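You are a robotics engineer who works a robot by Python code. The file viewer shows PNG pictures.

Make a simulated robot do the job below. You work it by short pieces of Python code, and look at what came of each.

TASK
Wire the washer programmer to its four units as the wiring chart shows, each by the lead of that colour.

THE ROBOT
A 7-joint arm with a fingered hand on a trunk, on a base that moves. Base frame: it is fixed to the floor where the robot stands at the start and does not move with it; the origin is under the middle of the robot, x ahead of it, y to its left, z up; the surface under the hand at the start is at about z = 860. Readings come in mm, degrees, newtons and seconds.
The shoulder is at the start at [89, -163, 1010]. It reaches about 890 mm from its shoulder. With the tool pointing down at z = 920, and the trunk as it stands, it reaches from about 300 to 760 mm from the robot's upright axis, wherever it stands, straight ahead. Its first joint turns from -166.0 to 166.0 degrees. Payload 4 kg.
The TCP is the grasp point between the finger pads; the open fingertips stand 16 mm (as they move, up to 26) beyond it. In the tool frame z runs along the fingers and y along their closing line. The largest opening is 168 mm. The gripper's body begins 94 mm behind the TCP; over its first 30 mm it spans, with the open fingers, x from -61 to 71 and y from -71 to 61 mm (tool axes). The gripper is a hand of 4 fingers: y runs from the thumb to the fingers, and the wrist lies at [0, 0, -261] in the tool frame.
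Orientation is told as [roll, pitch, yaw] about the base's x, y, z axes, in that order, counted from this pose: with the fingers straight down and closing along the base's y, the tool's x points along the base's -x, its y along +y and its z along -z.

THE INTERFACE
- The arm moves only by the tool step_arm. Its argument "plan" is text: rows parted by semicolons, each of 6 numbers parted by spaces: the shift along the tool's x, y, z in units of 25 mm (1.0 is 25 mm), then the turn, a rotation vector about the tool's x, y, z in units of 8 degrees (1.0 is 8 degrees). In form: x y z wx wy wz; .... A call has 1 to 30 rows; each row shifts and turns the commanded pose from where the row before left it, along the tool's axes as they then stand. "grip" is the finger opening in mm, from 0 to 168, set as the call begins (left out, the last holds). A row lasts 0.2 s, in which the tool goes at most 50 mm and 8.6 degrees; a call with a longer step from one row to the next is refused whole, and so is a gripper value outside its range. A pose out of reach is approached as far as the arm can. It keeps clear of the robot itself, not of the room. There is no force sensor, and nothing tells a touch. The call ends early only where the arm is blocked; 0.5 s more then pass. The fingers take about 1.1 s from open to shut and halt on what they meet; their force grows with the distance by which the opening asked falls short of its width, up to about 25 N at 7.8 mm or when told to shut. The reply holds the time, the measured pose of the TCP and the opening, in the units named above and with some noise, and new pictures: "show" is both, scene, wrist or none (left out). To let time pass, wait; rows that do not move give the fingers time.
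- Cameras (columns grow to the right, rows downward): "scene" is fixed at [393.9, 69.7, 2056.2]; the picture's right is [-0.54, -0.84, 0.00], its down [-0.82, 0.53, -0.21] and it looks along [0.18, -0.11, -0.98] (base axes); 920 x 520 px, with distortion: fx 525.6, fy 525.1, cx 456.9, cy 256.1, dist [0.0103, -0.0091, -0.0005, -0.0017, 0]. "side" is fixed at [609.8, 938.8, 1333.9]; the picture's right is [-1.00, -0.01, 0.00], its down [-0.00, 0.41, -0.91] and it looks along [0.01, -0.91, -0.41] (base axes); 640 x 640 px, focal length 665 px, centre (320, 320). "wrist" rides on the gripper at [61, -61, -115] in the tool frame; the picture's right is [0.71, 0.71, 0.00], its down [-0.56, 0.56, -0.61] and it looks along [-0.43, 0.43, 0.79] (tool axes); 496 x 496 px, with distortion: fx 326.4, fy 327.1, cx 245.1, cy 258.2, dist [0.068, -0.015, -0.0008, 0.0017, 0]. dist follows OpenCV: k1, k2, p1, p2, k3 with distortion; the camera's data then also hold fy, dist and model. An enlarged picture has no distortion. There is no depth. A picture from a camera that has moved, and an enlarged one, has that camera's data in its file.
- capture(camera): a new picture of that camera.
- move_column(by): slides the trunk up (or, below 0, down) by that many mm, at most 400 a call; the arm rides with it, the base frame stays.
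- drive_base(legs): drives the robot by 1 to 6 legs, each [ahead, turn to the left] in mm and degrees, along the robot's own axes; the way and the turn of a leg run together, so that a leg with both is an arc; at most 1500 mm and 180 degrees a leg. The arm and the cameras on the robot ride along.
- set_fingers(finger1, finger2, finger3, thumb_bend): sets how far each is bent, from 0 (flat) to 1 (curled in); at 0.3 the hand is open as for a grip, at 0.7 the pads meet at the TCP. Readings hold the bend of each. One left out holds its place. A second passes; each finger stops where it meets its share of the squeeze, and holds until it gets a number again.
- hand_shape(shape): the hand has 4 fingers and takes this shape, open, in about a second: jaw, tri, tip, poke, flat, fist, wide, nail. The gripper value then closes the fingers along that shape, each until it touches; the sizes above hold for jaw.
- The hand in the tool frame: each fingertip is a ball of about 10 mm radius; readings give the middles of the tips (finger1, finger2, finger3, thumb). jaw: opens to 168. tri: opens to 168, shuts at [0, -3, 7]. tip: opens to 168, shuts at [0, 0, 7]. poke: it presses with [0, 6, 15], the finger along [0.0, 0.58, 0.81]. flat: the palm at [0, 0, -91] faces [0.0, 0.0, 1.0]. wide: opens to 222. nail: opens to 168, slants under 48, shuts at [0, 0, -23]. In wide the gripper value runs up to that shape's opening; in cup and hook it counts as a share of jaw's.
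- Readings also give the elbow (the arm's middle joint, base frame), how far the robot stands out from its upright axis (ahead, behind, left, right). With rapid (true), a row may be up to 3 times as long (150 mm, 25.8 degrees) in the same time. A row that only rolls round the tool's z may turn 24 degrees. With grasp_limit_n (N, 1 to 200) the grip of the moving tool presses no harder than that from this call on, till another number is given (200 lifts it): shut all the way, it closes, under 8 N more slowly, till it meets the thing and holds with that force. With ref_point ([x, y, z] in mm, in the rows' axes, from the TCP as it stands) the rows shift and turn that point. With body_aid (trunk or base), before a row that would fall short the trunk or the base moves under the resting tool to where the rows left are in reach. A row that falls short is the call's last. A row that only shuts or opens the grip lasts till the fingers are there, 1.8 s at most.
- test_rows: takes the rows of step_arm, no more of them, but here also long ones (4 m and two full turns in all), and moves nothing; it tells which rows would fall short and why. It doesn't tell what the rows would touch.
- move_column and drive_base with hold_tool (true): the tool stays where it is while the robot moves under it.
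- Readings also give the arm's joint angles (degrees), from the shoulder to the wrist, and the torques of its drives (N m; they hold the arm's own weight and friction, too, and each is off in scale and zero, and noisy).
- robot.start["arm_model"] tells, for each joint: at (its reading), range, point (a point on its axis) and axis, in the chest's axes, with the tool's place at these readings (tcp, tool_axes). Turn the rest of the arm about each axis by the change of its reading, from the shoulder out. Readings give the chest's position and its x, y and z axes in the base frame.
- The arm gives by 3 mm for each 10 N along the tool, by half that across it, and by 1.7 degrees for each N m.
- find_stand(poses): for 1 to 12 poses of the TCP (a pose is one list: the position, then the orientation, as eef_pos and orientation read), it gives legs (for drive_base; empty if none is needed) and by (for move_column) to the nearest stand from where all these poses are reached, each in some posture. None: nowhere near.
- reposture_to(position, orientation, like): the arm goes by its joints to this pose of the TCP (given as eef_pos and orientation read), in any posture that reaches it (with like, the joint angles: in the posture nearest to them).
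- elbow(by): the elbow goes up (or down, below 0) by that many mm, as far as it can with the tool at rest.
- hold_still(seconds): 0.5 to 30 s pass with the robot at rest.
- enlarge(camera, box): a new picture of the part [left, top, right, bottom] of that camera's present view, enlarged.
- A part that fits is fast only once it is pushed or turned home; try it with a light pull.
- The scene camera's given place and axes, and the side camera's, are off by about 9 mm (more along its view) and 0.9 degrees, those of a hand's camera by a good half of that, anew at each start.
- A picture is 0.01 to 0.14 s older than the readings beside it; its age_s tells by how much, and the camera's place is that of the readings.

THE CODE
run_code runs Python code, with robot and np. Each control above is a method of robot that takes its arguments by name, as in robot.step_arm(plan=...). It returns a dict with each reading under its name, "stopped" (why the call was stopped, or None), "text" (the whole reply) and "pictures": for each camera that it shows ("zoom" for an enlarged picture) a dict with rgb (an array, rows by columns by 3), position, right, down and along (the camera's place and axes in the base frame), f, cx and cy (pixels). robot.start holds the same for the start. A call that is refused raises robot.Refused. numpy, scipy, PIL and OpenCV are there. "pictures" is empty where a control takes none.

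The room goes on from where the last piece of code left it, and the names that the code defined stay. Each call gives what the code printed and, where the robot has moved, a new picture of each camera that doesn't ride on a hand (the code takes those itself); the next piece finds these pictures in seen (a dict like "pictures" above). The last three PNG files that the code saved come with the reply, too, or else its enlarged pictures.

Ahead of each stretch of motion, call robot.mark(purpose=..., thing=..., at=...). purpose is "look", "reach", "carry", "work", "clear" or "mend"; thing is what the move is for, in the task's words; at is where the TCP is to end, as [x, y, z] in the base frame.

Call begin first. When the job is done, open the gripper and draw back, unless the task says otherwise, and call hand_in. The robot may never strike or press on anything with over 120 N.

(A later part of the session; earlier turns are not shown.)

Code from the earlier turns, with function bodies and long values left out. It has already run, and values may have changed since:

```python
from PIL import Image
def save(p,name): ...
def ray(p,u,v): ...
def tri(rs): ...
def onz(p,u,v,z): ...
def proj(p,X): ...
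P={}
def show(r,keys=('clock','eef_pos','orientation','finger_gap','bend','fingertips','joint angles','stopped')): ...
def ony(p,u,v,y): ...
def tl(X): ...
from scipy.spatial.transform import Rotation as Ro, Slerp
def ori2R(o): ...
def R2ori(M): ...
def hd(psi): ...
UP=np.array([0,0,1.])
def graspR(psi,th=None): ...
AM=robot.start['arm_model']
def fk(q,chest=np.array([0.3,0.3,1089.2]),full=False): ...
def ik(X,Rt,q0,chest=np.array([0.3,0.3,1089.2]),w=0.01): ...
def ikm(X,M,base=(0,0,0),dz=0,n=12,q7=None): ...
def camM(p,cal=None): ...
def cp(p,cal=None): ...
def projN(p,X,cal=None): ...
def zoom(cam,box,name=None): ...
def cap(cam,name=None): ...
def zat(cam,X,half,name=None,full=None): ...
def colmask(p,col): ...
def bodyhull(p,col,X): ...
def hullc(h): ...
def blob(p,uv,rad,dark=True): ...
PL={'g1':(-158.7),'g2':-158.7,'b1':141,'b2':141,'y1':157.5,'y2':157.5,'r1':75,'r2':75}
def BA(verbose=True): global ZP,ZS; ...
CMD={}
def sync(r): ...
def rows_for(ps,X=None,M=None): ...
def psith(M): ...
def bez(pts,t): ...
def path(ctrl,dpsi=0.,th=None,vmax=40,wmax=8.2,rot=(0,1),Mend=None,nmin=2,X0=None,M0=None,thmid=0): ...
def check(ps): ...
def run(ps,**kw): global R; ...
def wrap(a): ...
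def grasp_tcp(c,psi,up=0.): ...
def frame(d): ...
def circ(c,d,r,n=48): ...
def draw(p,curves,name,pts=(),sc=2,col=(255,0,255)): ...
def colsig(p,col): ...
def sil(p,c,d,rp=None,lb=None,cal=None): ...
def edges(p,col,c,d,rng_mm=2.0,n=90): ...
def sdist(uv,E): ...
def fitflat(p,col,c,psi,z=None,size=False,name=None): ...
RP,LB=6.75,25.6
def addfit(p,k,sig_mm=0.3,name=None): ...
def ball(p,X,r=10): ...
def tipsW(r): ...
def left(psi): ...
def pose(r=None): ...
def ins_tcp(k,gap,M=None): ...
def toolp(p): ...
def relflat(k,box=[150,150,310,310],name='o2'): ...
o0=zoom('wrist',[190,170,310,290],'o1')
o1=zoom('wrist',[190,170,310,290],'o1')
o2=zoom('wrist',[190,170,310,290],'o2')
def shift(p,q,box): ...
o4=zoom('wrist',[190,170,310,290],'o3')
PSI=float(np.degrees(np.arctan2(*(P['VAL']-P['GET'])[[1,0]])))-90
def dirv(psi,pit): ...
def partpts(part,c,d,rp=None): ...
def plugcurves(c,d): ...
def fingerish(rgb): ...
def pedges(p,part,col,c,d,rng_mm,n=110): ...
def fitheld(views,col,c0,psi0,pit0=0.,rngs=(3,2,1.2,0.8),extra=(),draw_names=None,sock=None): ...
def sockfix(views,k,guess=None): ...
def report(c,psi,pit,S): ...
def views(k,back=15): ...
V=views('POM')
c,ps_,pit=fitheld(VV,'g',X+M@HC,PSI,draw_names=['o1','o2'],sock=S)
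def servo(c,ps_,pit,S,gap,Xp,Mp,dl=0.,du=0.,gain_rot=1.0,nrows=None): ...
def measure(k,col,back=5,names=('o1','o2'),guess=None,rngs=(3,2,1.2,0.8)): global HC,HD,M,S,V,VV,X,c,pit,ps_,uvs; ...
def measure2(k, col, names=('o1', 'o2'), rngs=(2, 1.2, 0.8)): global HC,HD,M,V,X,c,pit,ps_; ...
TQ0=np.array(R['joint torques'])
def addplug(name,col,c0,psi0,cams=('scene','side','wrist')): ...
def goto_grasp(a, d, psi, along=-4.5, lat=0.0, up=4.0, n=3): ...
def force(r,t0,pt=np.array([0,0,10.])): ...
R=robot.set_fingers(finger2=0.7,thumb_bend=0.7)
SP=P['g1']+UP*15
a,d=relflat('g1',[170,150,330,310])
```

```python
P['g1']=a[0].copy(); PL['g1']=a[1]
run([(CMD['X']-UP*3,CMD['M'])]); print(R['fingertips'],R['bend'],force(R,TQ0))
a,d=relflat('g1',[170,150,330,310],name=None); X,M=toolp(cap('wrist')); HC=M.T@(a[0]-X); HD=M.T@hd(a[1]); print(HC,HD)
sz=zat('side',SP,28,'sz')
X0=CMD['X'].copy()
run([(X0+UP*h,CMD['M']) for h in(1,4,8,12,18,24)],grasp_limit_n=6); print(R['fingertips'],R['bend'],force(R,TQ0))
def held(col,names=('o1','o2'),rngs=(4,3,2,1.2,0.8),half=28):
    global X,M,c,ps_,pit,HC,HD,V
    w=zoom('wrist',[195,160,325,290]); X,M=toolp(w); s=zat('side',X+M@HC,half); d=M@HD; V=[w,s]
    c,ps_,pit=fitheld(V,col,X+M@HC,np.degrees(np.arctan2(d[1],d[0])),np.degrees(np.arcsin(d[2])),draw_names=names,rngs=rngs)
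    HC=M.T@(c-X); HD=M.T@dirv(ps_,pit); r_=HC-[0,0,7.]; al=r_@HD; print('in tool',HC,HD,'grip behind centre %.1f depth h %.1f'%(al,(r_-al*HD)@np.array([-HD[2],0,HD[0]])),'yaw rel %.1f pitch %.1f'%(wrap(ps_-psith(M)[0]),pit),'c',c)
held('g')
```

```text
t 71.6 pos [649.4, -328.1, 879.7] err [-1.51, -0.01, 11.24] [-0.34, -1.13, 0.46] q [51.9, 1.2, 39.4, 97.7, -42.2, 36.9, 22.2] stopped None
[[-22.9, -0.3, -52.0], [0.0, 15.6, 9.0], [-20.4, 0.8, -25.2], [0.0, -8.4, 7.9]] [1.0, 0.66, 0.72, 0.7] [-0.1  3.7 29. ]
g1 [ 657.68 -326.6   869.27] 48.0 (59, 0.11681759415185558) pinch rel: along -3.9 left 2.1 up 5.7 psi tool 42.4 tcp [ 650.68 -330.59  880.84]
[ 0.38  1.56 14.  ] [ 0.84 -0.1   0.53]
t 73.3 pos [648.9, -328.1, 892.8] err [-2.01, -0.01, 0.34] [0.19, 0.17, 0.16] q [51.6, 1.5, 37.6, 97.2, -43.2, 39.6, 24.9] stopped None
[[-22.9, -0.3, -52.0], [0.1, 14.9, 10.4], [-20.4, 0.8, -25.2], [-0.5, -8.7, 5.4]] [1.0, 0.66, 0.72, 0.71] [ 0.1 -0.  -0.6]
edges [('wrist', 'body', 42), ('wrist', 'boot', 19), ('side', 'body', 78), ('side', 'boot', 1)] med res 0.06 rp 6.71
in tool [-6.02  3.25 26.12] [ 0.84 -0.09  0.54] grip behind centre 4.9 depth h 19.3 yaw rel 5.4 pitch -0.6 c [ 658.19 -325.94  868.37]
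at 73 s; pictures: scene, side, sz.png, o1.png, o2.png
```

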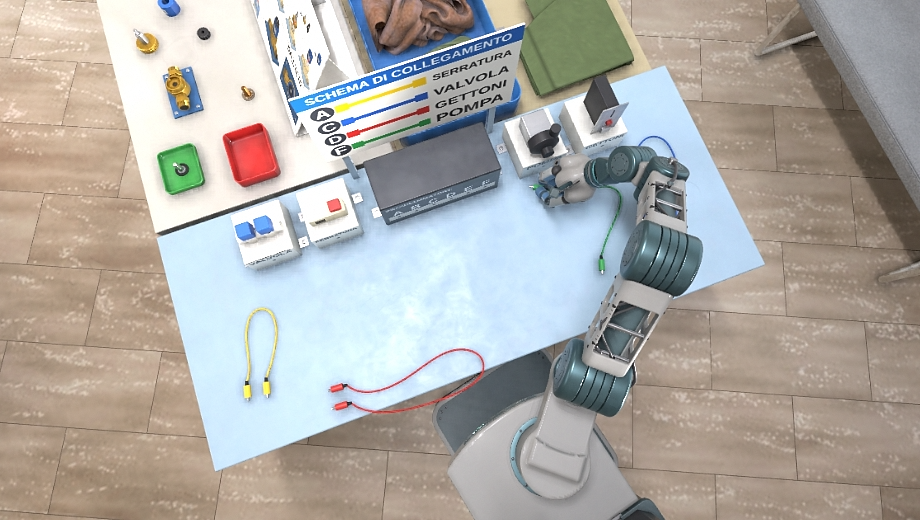

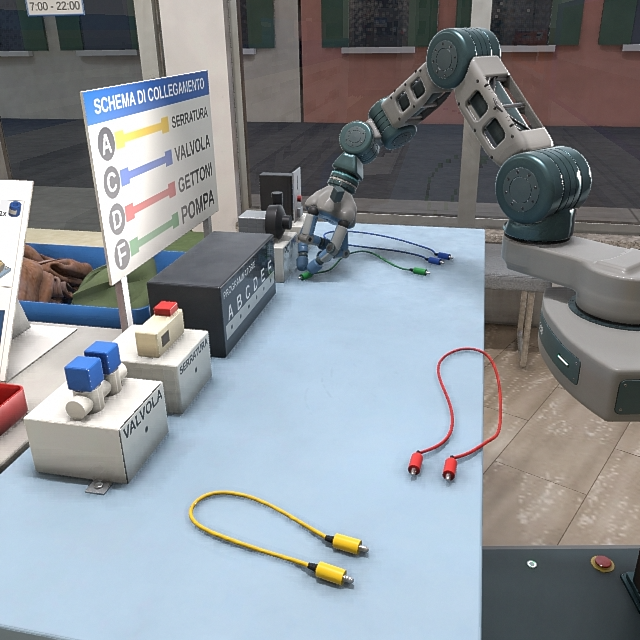

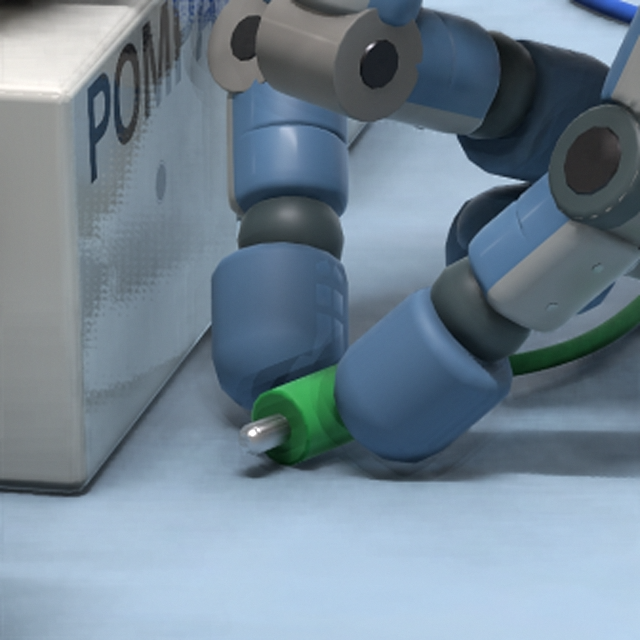

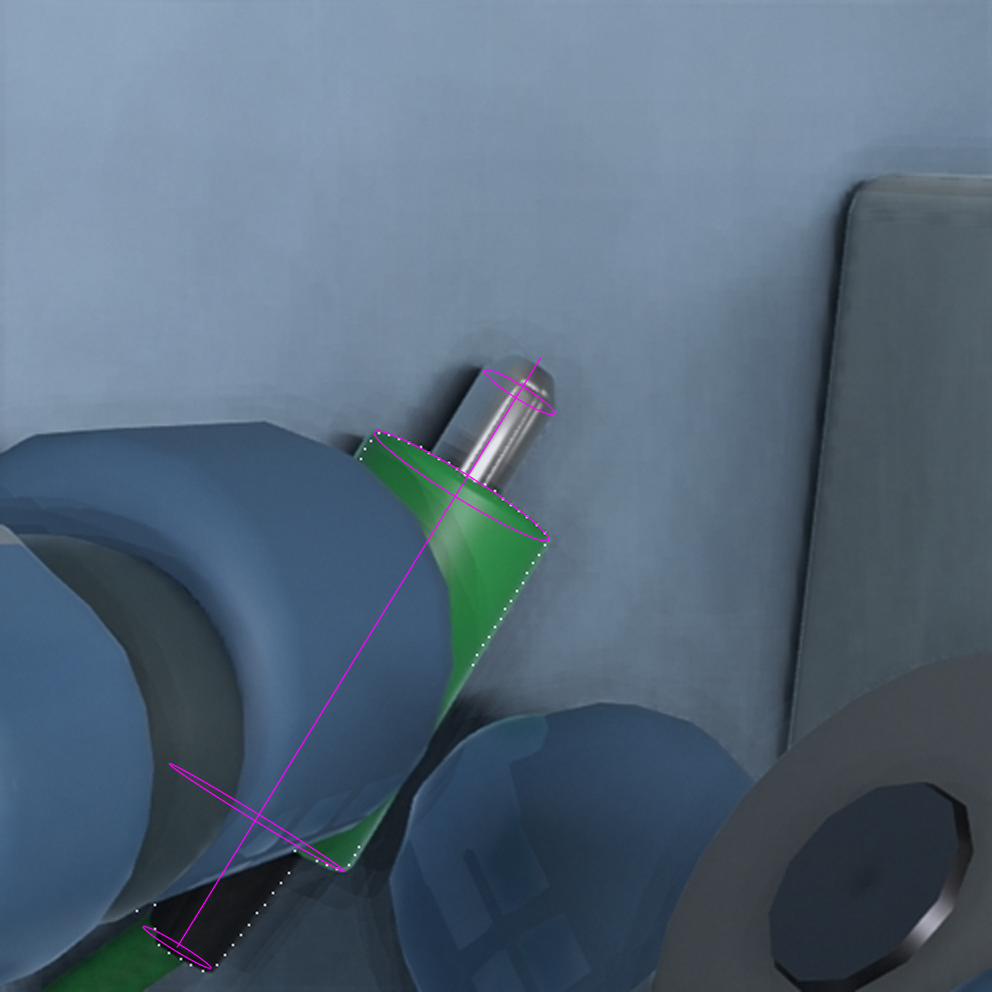

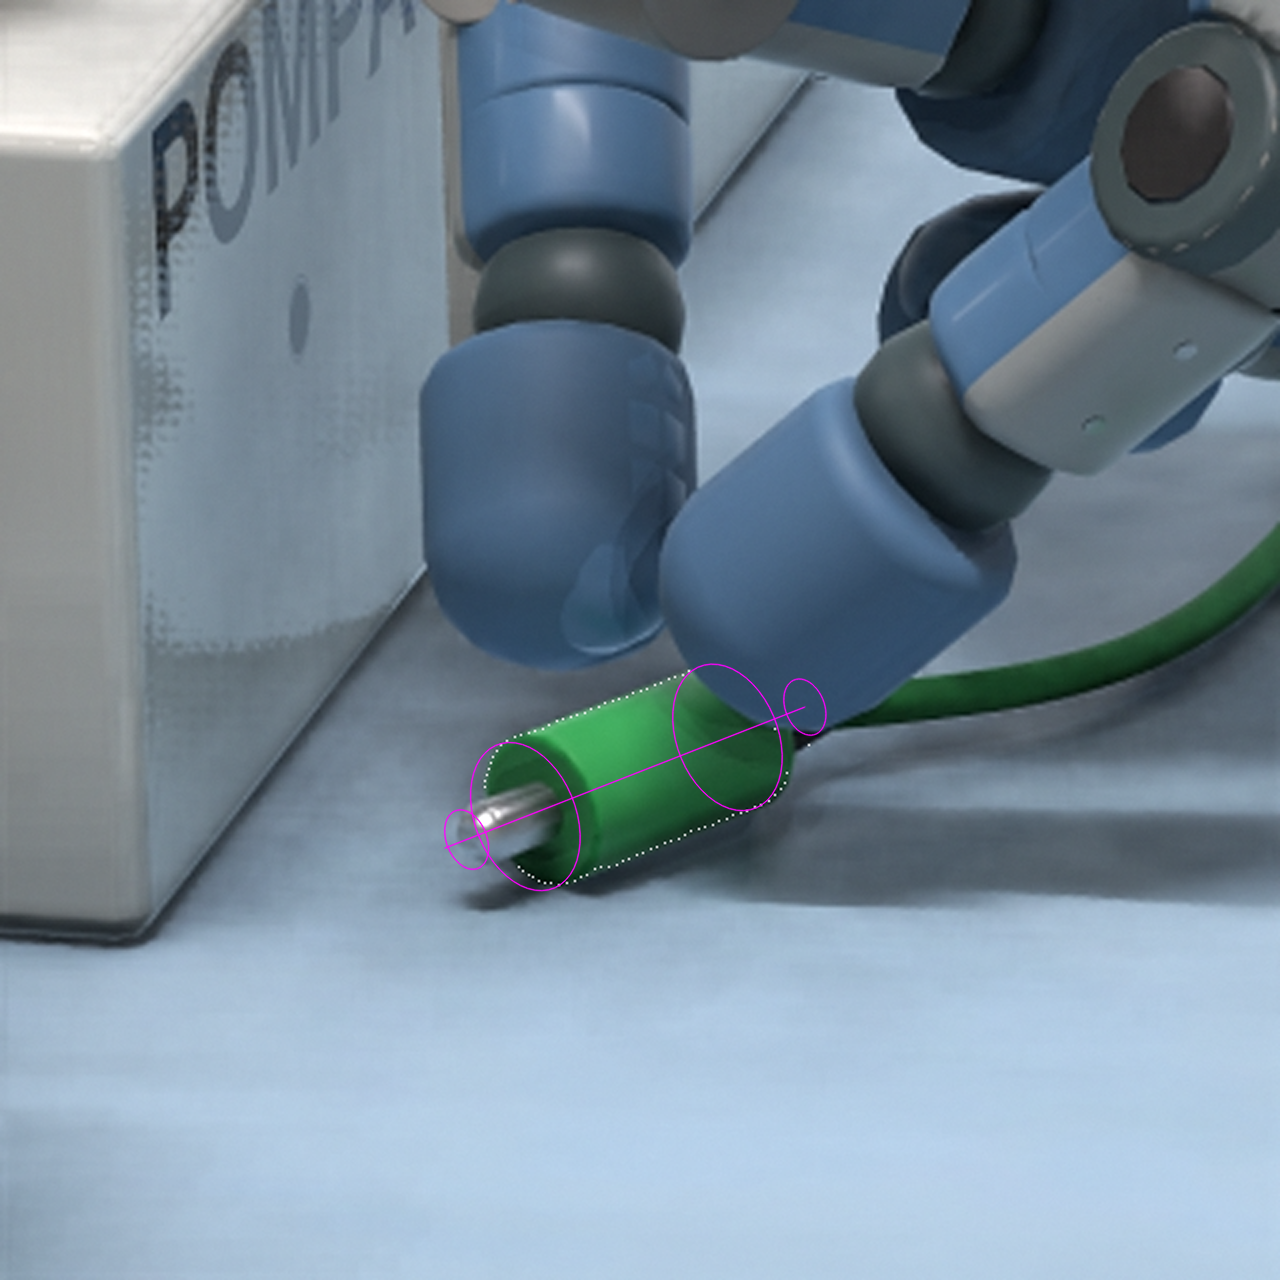

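```python
RP0=RP; RP=6.67
for nm,p in [('open',o0),('closed',o1),('lifted',o2),('settled',o4)]:
    Xp,Mp=toolp(p); dd=Mp@np.array([.85,-.03,.53])
    cc,a1,a2=fitheld([p],'g',Xp+Mp@np.array([1,1.5,13.5]),np.degrees(np.arctan2(dd[1],dd[0])),0.,rngs=(2.5,1.5,1.0,0.6))
    print(nm,Mp.T@(cc-Xp),'yaw rel',round(wrap(a1-psith(Mp)[0]),1),'pitch',round(a2,1),'tcp z',Xp[2].round(2))
RP=RP0
Image.fromarray(np.vstack([np.hstack([o0['rgb'],o1['rgb']]),np.hstack([o2['rgb'],o4['rgb']])])).save('o1.png')
```

```text
edges [('wrist', 'body', 97), ('wrist', 'boot', 17)] med res 0.05 rp 6.68
open [ 2.07 -1.36 12.15] yaw rel -0.4 pitch 0.0 tcp z 878.78
edges [('wrist', 'body', 77), ('wrist', 'boot', 23)] med res 0.06 rp 6.65
closed [ 2.24 -0.05 13.91] yaw rel 0.3 pitch 0.3 tcp z 880.52
edges [('wrist', 'body', 74), ('wrist', 'boot', 23)] med res 0.076 rp 6.58
lifted [ 2.   -0.06 13.41] yaw rel 2.9 pitch -0.4 tcp z 887.23
edges [('wrist', 'body', 73), ('wrist', 'boot', 22)] med res 0.083 rp 6.65
settled [ 1.37  1.12 14.88] yaw rel 2.9 pitch -1.5 tcp z 887.32
at 73 s; pictures: o1.png
```

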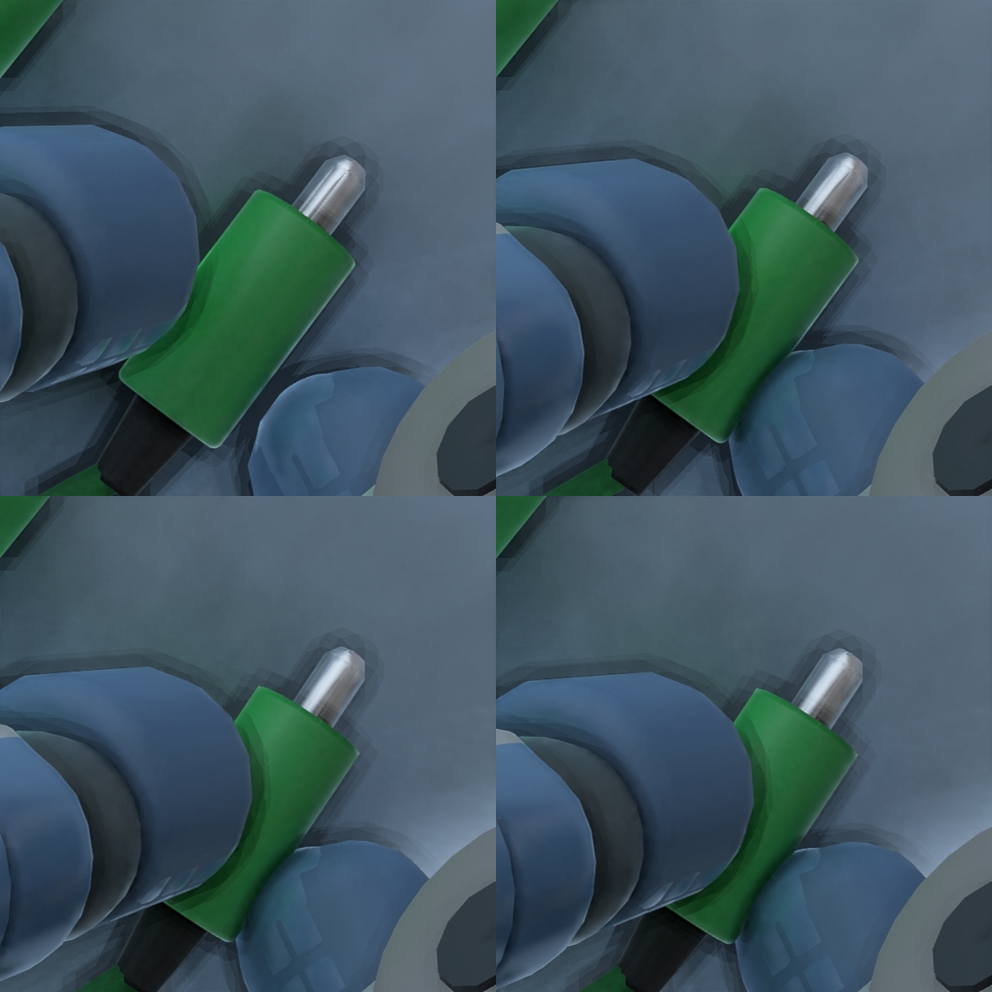

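```python
R=robot.set_fingers(finger2=0.665,thumb_bend=0.665); print(R['clock'],R['fingertips'],R['bend']); 
P['g1']=np.array([658.2,-326,ZP]); PL['g1']=48
a,d=relflat('g1',[160,140,320,300])
```

```text
74.6 [[-22.9, -0.3, -52.0], [0.4, 20.0, 10.7], [-20.4, 0.8, -25.2], [0.0, -17.6, 5.9]] [1.0, 0.64, 0.72, 0.66]
g1 [ 657.78 -325.68  869.27] 47.5 (63, 0.04953438048612515) pinch rel: along -4.6 left 3.0 up 18.2 psi tool 41.9 tcp [ 649.71 -329.49  893.43]
at 75 s; pictures: scene, side, o2.png
```

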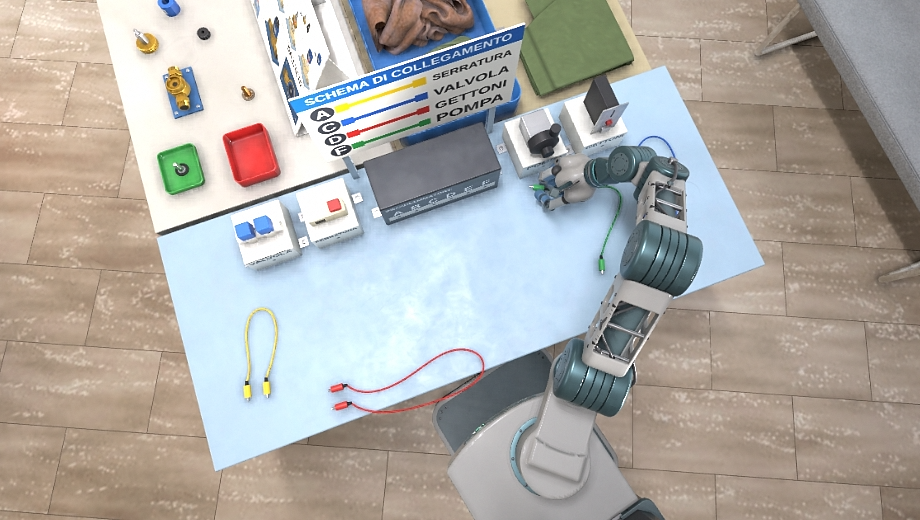

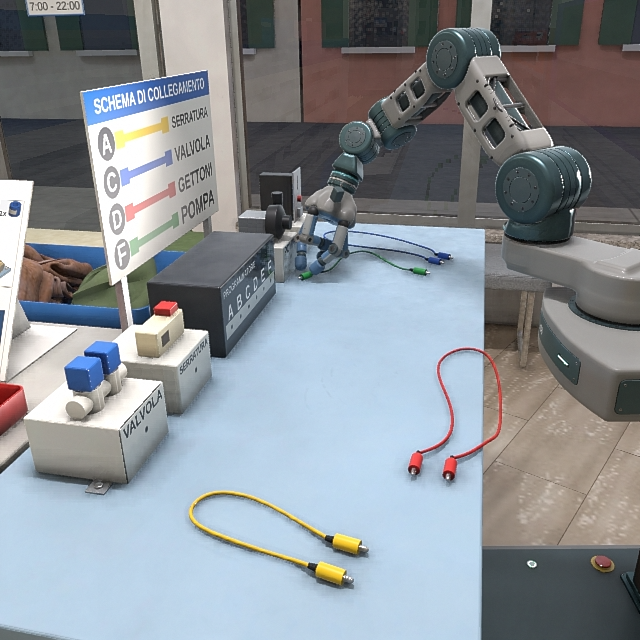

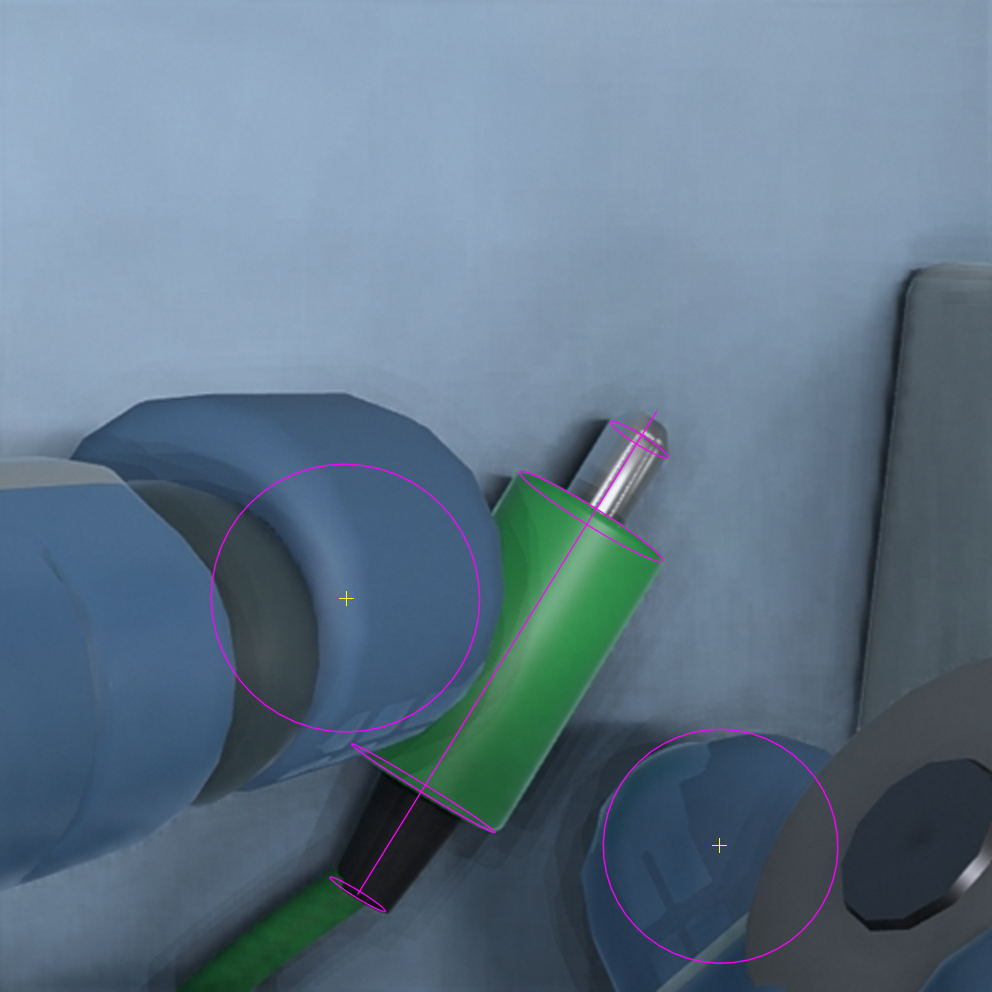

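```python
ps=goto_grasp(a,d,45.,along=-4.8,lat=1.2,up=12,n=2); run(ps,grasp_limit_n=200); print(R['fingertips'],R['bend'],force(R,TQ0))
a,d=relflat('g1',[160,140,320,300])
sz=zat('side',SP,28,'sz')
```

```text
t 75.5 pos [647.9, -329.0, 886.4] err [-4.34, 0.64, 0.16] [-0.07, 0.07, -0.4] q [51.9, 1.3, 39.9, 94.7, -44.0, 40.9, 23.1] stopped None
[[-22.9, -0.3, -52.0], [-0.3, 15.0, 4.7], [-20.4, 0.8, -25.2], [0.1, -18.8, 6.1]] [1.0, 0.68, 0.72, 0.66] [-6.6  0.9  2.3]
g1 [ 657.33 -325.66  869.27] 47.2 (74, 0.08787403986478182) pinch rel: along -5.8 left 1.8 up 11.4 psi tool 44.6 tcp [ 649.45 -331.33  886.56]
at 76 s; pictures: scene, side, o2.png, sz.png
```

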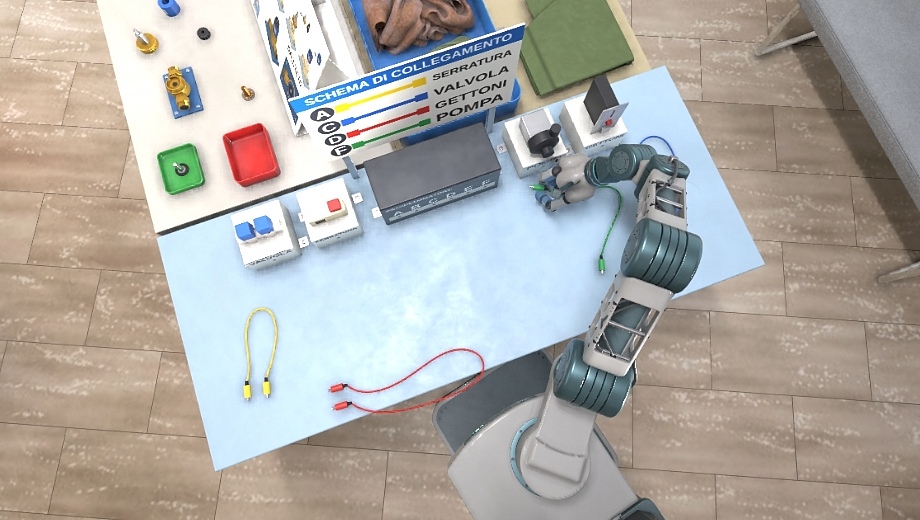

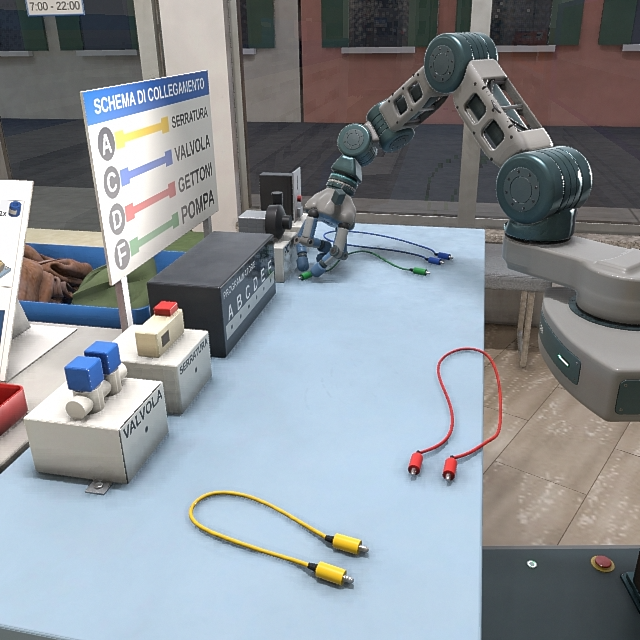

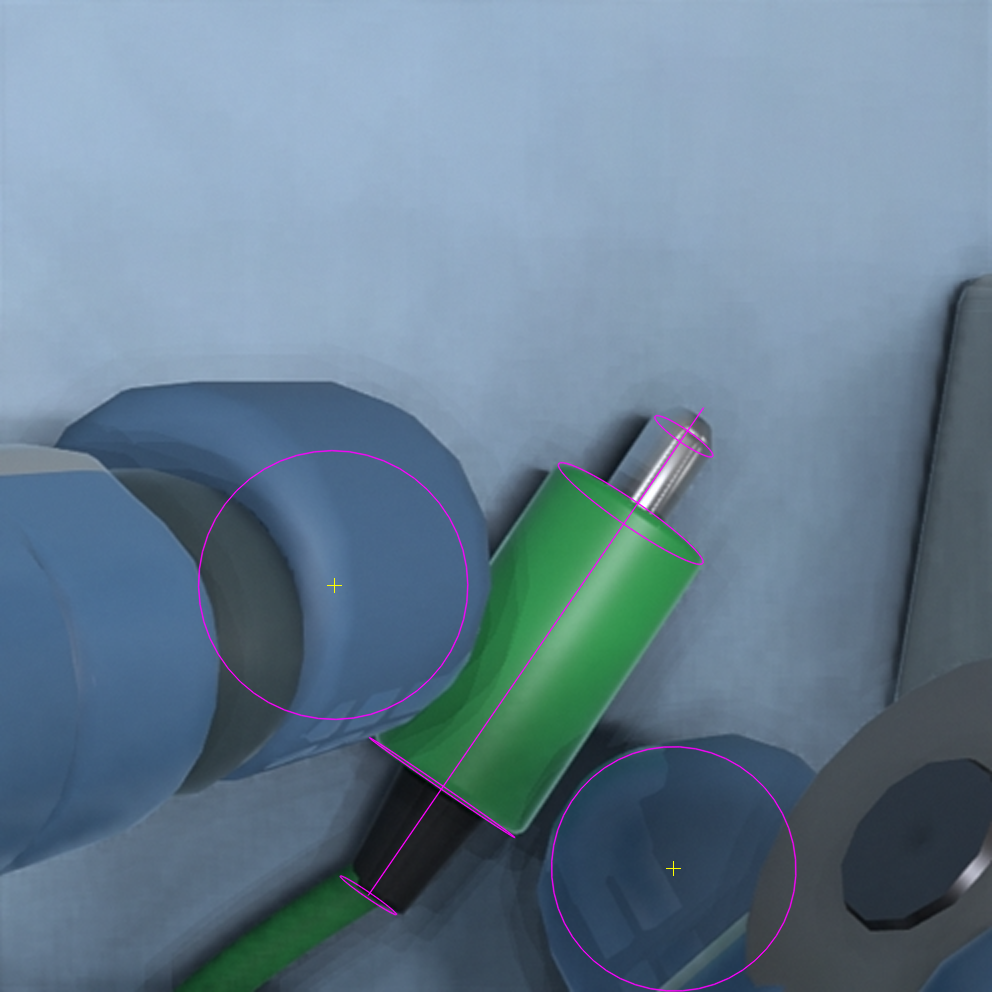

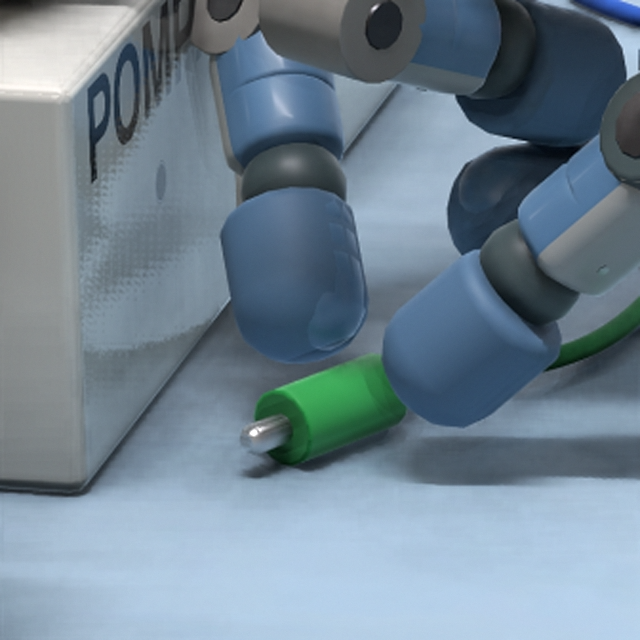

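```python
ps=goto_grasp(a,d,36.,along=-5.0,lat=1.0,up=5.0,n=3)
ps=[(X_-hd(PSI)*1.0+UP*0,M_) for X_,M_ in ps]
ps=[(ps[0][0]+UP*1.5,graspR(40.)),(ps[1][0]+UP*1.5,graspR(36.)),ps[2]]
Xe=ps[-1][0]; dv=-hd(PSI)*9+left(PSI)*8
ps+=[(Xe+dv*t,graspR(36.)) for t in(.3,.7,1)]
run(ps); print(R['fingertips'],R['bend'],force(R,TQ0))
P['g1']=a[0]+dv*0.8; PL['g1']=42
wq=zoom('wrist',[160,140,320,300]); cc=hullc(bodyhull(wq,'g',P['g1'])); P['g1']=onz(cp(wq),*cc,ZP)
a,d=relflat('g1',[160,140,320,300])
```

```text
t 77.1 pos [643.5, -319.3, 879.7] err [-1.42, -0.14, -0.19] [0.07, 0.05, -0.05] q [50.7, 2.0, 34.2, 106.1, -38.5, 32.1, 24.7] stopped None
[[-22.9, -0.3, -52.0], [0.4, 17.8, 6.9], [-20.4, 0.8, -25.2], [0.1, -18.8, 6.1]] [1.0, 0.66, 0.72, 0.66] [-0.3 -0.5  1.5]
g1 [ 649.15 -318.26  869.27] 52.6 (90, 0.12960840145564043) pinch rel: along -2.3 left 1.5 up 4.8 psi tool 35.9 tcp [ 643.52 -321.34  879.99]
at 77 s; pictures: scene, side, o2.png
```

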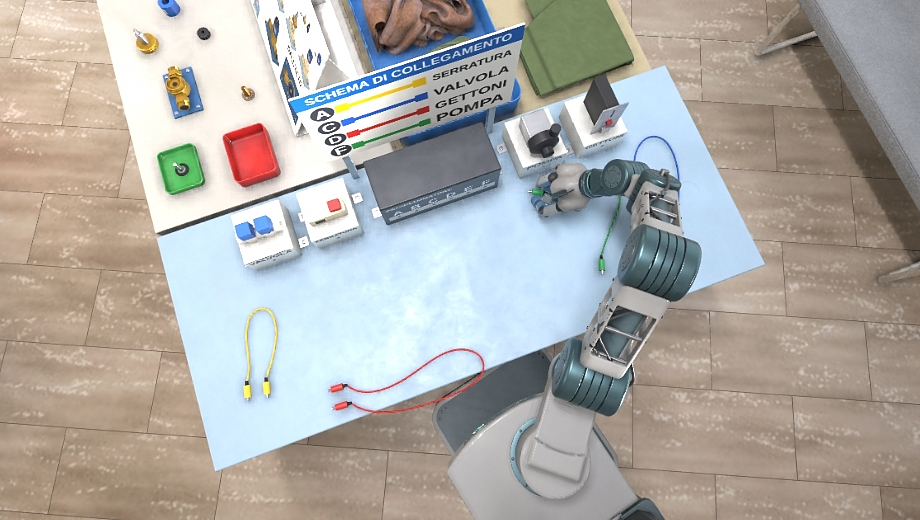

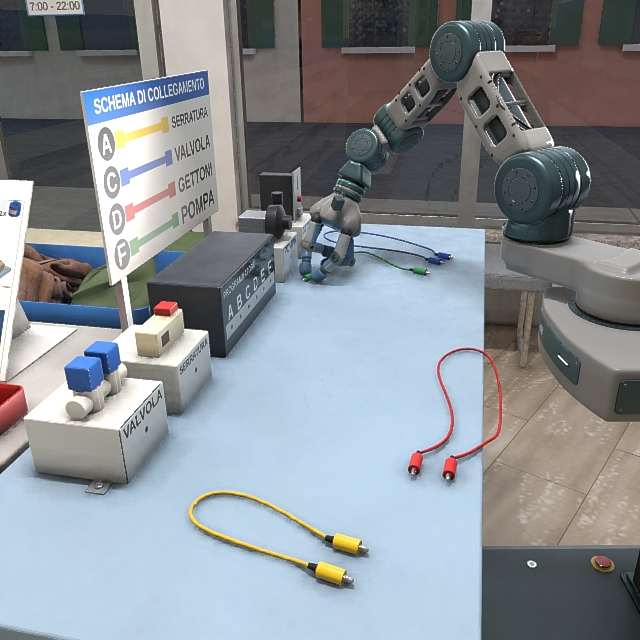

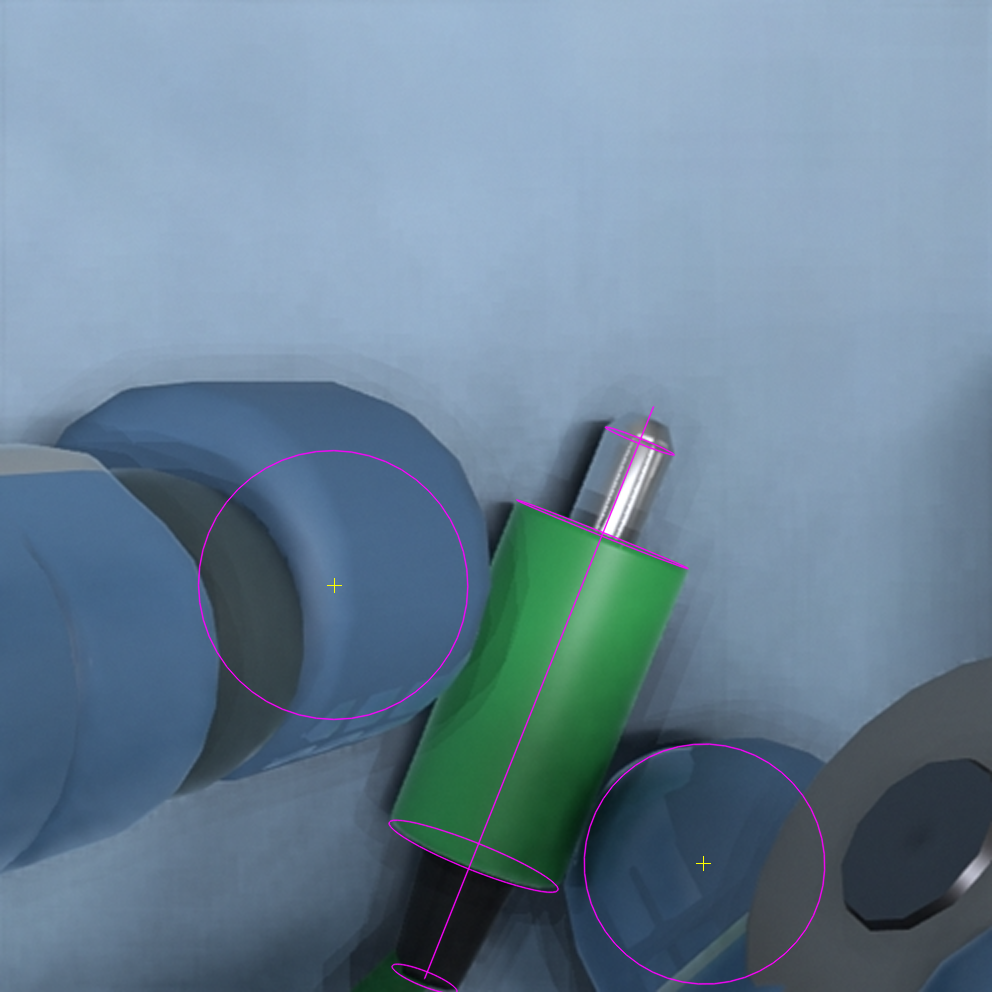

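```python
P['g1']=a[0].copy(); PL['g1']=a[1]
ps=goto_grasp(a,d,51.,along=-4.6,lat=0.,up=3.8,n=3); run(ps,grasp_limit_n=6); print(R['fingertips'],R['bend'],force(R,TQ0),R['joint torques'])
a,d=relflat('g1',[160,140,320,300],name=None); P['g1']=a[0].copy(); PL['g1']=a[1]; TQ1=np.array(R['joint torques'])
SP=P['g1']+UP*15; sz=zat('side',SP,28,'sz')
R=robot.set_fingers(finger2=0.7,thumb_bend=0.7); print(R['clock'],R['fingertips'],R['bend'],force(R,TQ1))
a,d=relflat('g1',[160,140,320,300]); sz=zat('side',SP,28,'sz2')
```

```text
Traceback (most recent call last):
  File "code64", line 3, in <module>
    ps=goto_grasp(a,d,51.,along=-4.6,lat=0.,up=3.8,n=3); run(ps,grasp_limit_n=6); print(R['fingertips'],R['bend'],force(R,TQ0),R['joint torques'])
                                                         ~~~^^^^^^^^^^^^^^^^^^^^
  File "code15", line 42, in run
    rows,X,M=rows_for(ps[i:i+30]); R=robot.step_arm(plan='; '.join(rows),**kw); CMD['X'],CMD['M']=X,M
                                     ~~~~~~~~~~~~~~^^^^^^^^^^^^^^^^^^^^^^^^^^^
Refused: row 1 steps farther than a row can; nothing moved
at 77 s; pictures: scene, side
```

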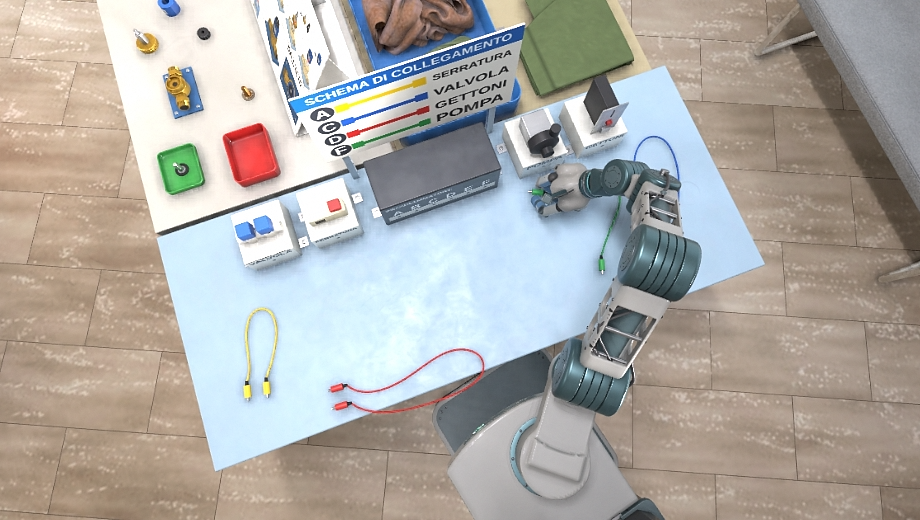

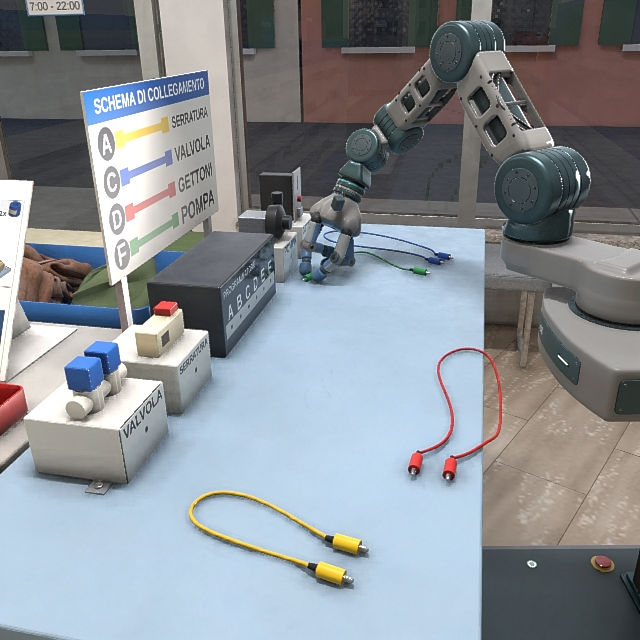

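```python
ps=goto_grasp(a,d,51.,along=-4.6,lat=0.,up=3.8,n=4); ps=[(ps[0][0]+UP*0.8,ps[0][1]),(ps[1][0]+UP*1.0,ps[1][1]),(ps[2][0]+UP*0.8,ps[2][1]),ps[3]]
run(ps,grasp_limit_n=6); print(R['fingertips'],R['bend'],force(R,TQ0),R['joint torques'])
a,d=relflat('g1',[160,140,320,300],name=None); P['g1']=a[0].copy(); PL['g1']=a[1]; TQ1=np.array(R['joint torques'])
SP=P['g1']+UP*15; sz=zat('side',SP,28,'sz')
R=robot.set_fingers(finger2=0.7,thumb_bend=0.7); print(R['clock'],R['fingertips'],R['bend'],force(R,TQ1))
a,d=relflat('g1',[160,140,320,300]); sz=zat('side',SP,28,'sz2')
```

```text
t 78.1 pos [644.3, -322.2, 879.5] err [-1.14, 0.39, 0.57] [-0.1, 0.19, -0.05] q [51.8, 0.9, 42.0, 92.5, -45.2, 44.0, 19.1] stopped None
[[-22.9, -0.3, -52.0], [0.4, 17.8, 6.9], [-20.4, 0.8, -25.2], [0.1, -18.8, 6.1]] [1.0, 0.66, 0.72, 0.66] [ 0.2  0.1 -0.1] [0.07, 0.32, -13.75, -3.89, -1.41, -0.36, 0.05]
g1 [ 649.8  -317.51  869.27] 53.1 (86, 0.14386369608899288) pinch rel: along -4.4 left 0.3 up 4.0 psi tool 50.9 tcp [ 644.6  -323.68  879.21]
79.4 [[-22.9, -0.3, -52.0], [0.2, 15.7, 8.2], [-20.4, 0.8, -25.2], [-0.1, -13.3, 7.8]] [1.0, 0.67, 0.72, 0.69] [ 0.6 -0.4 -0.2]
g1 [ 649.34 -317.15  869.27] 53.2 (63, 0.08196688435565713) pinch rel: along -4.9 left -0.4 up 4.4 psi tool 50.7 tcp [ 644.38 -324.11  879.63]
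at 79 s; pictures: scene, side, sz.png, o2.png, sz2.png
```

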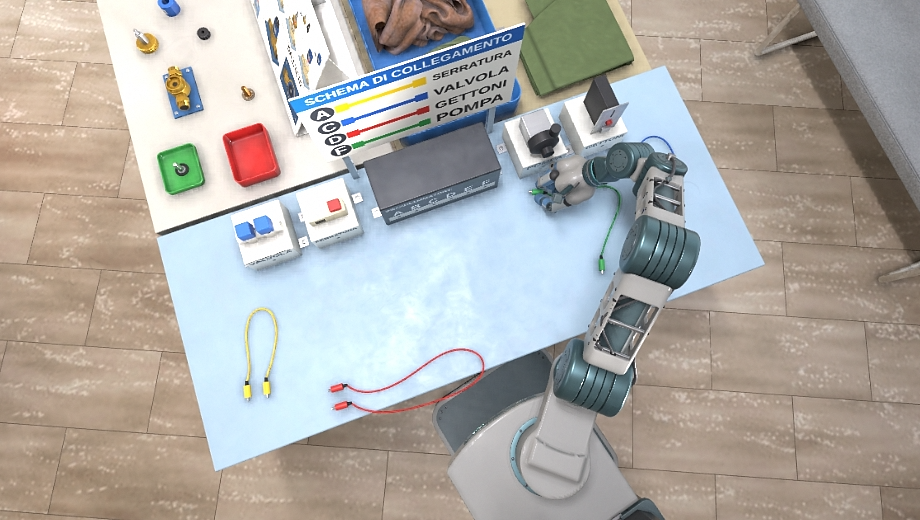

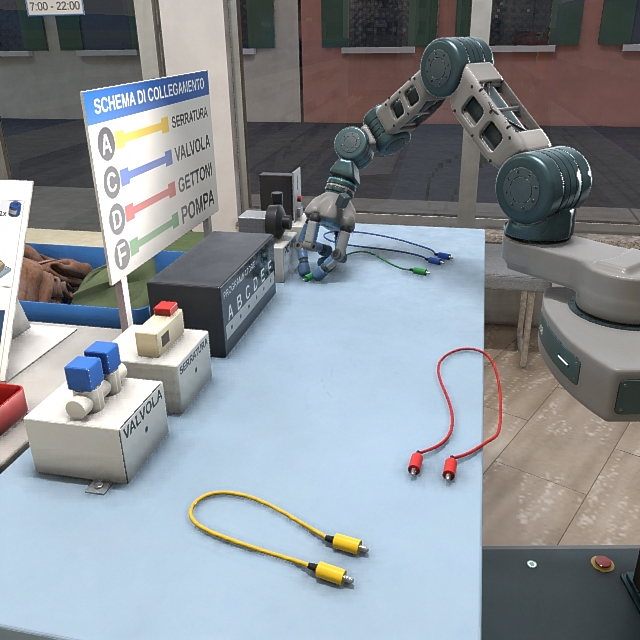

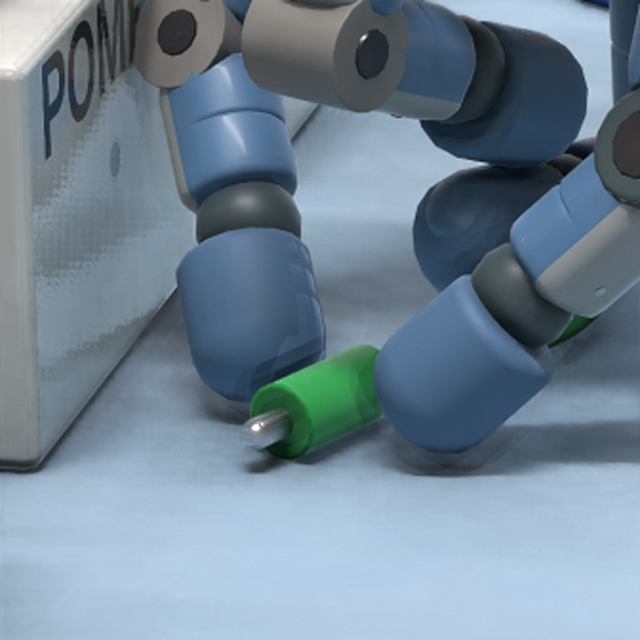

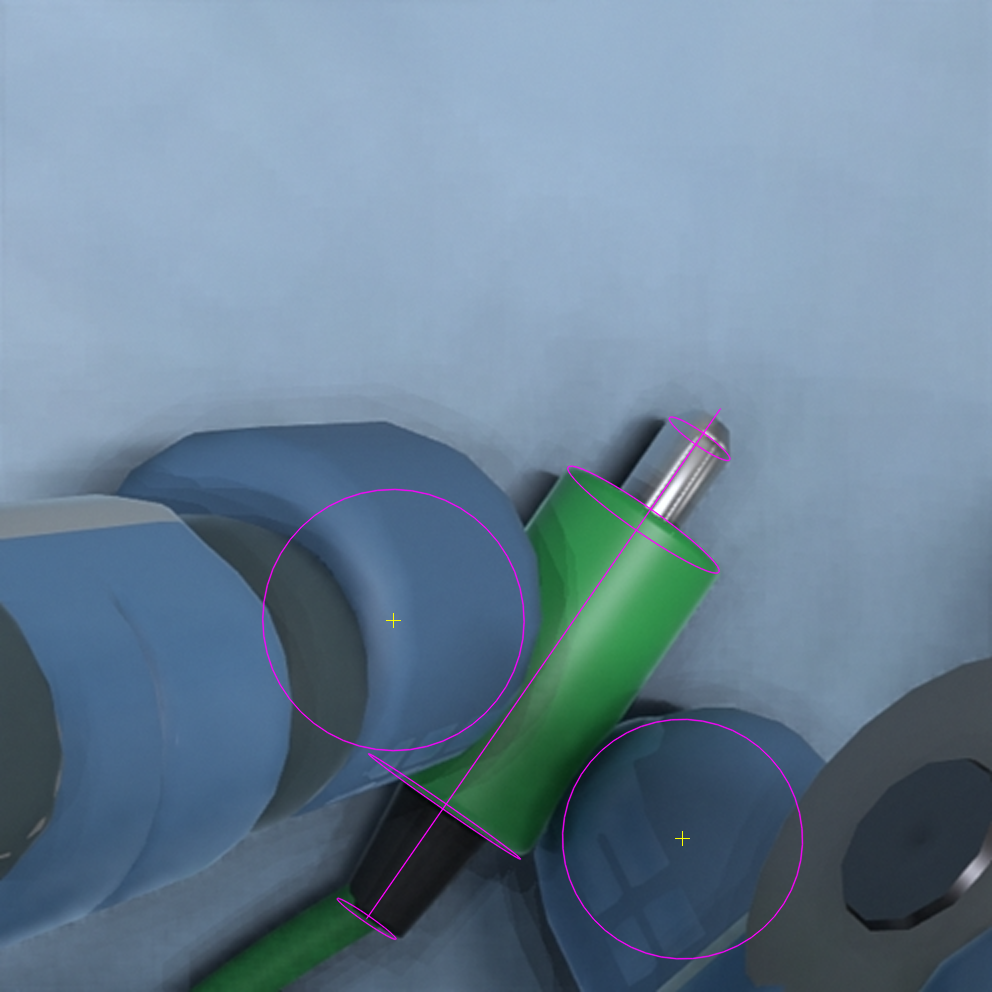

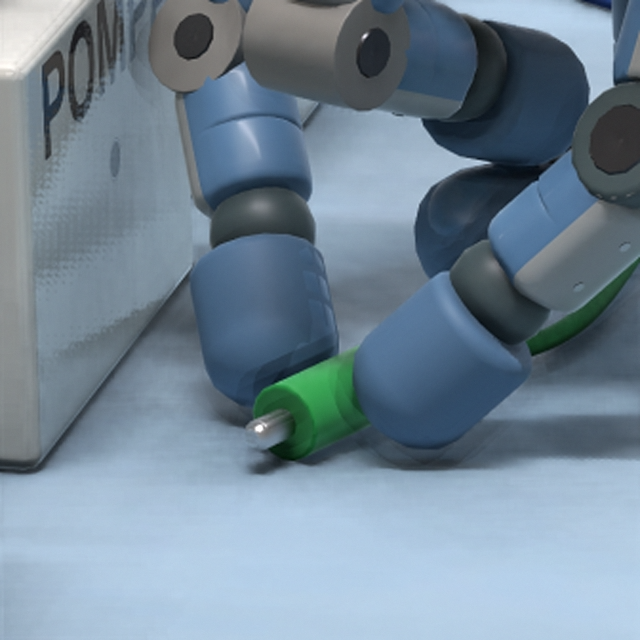

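```python
X,M=toolp(cap('wrist')); HC=M.T@(a[0]-X); HD=M.T@hd(a[1]); print(HC,HD)
X0=CMD['X'].copy()
run([(X0+UP*h,CMD['M']) for h in(0,0,4,9)]); print(R['fingertips'],R['bend'],force(R,TQ1))
held('g')
```

```text
[ 1.83 -0.57 13.29] [ 0.85 -0.04  0.52]
t 80.8 pos [643.9, -322.6, 887.4] err [-1.54, -0.01, -0.53] [-0.13, 0.32, -0.19] q [51.8, 1.1, 40.8, 92.5, -46.0, 44.7, 20.3] stopped None
[[-22.9, -0.3, -52.0], [-0.1, 10.8, 7.2], [-20.4, 0.8, -25.2], [-0.6, -9.5, 6.0]] [1.0, 0.69, 0.72, 0.7] [ 0.3 -0.2 -0.9]
edges [('wrist', 'body', 48), ('wrist', 'boot', 9), ('side', 'body', 28), ('side', 'boot', 0)] med res 0.097 rp 6.5
in tool [-2.31  0.07 20.07] [ 0.96 -0.2   0.18] grip behind centre 0.1 depth h 13.0 yaw rel 12.6 pitch 20.6 c [ 651.33 -317.19  870.7 ]
at 81 s; pictures: scene, side, o1.png, o2.png
```

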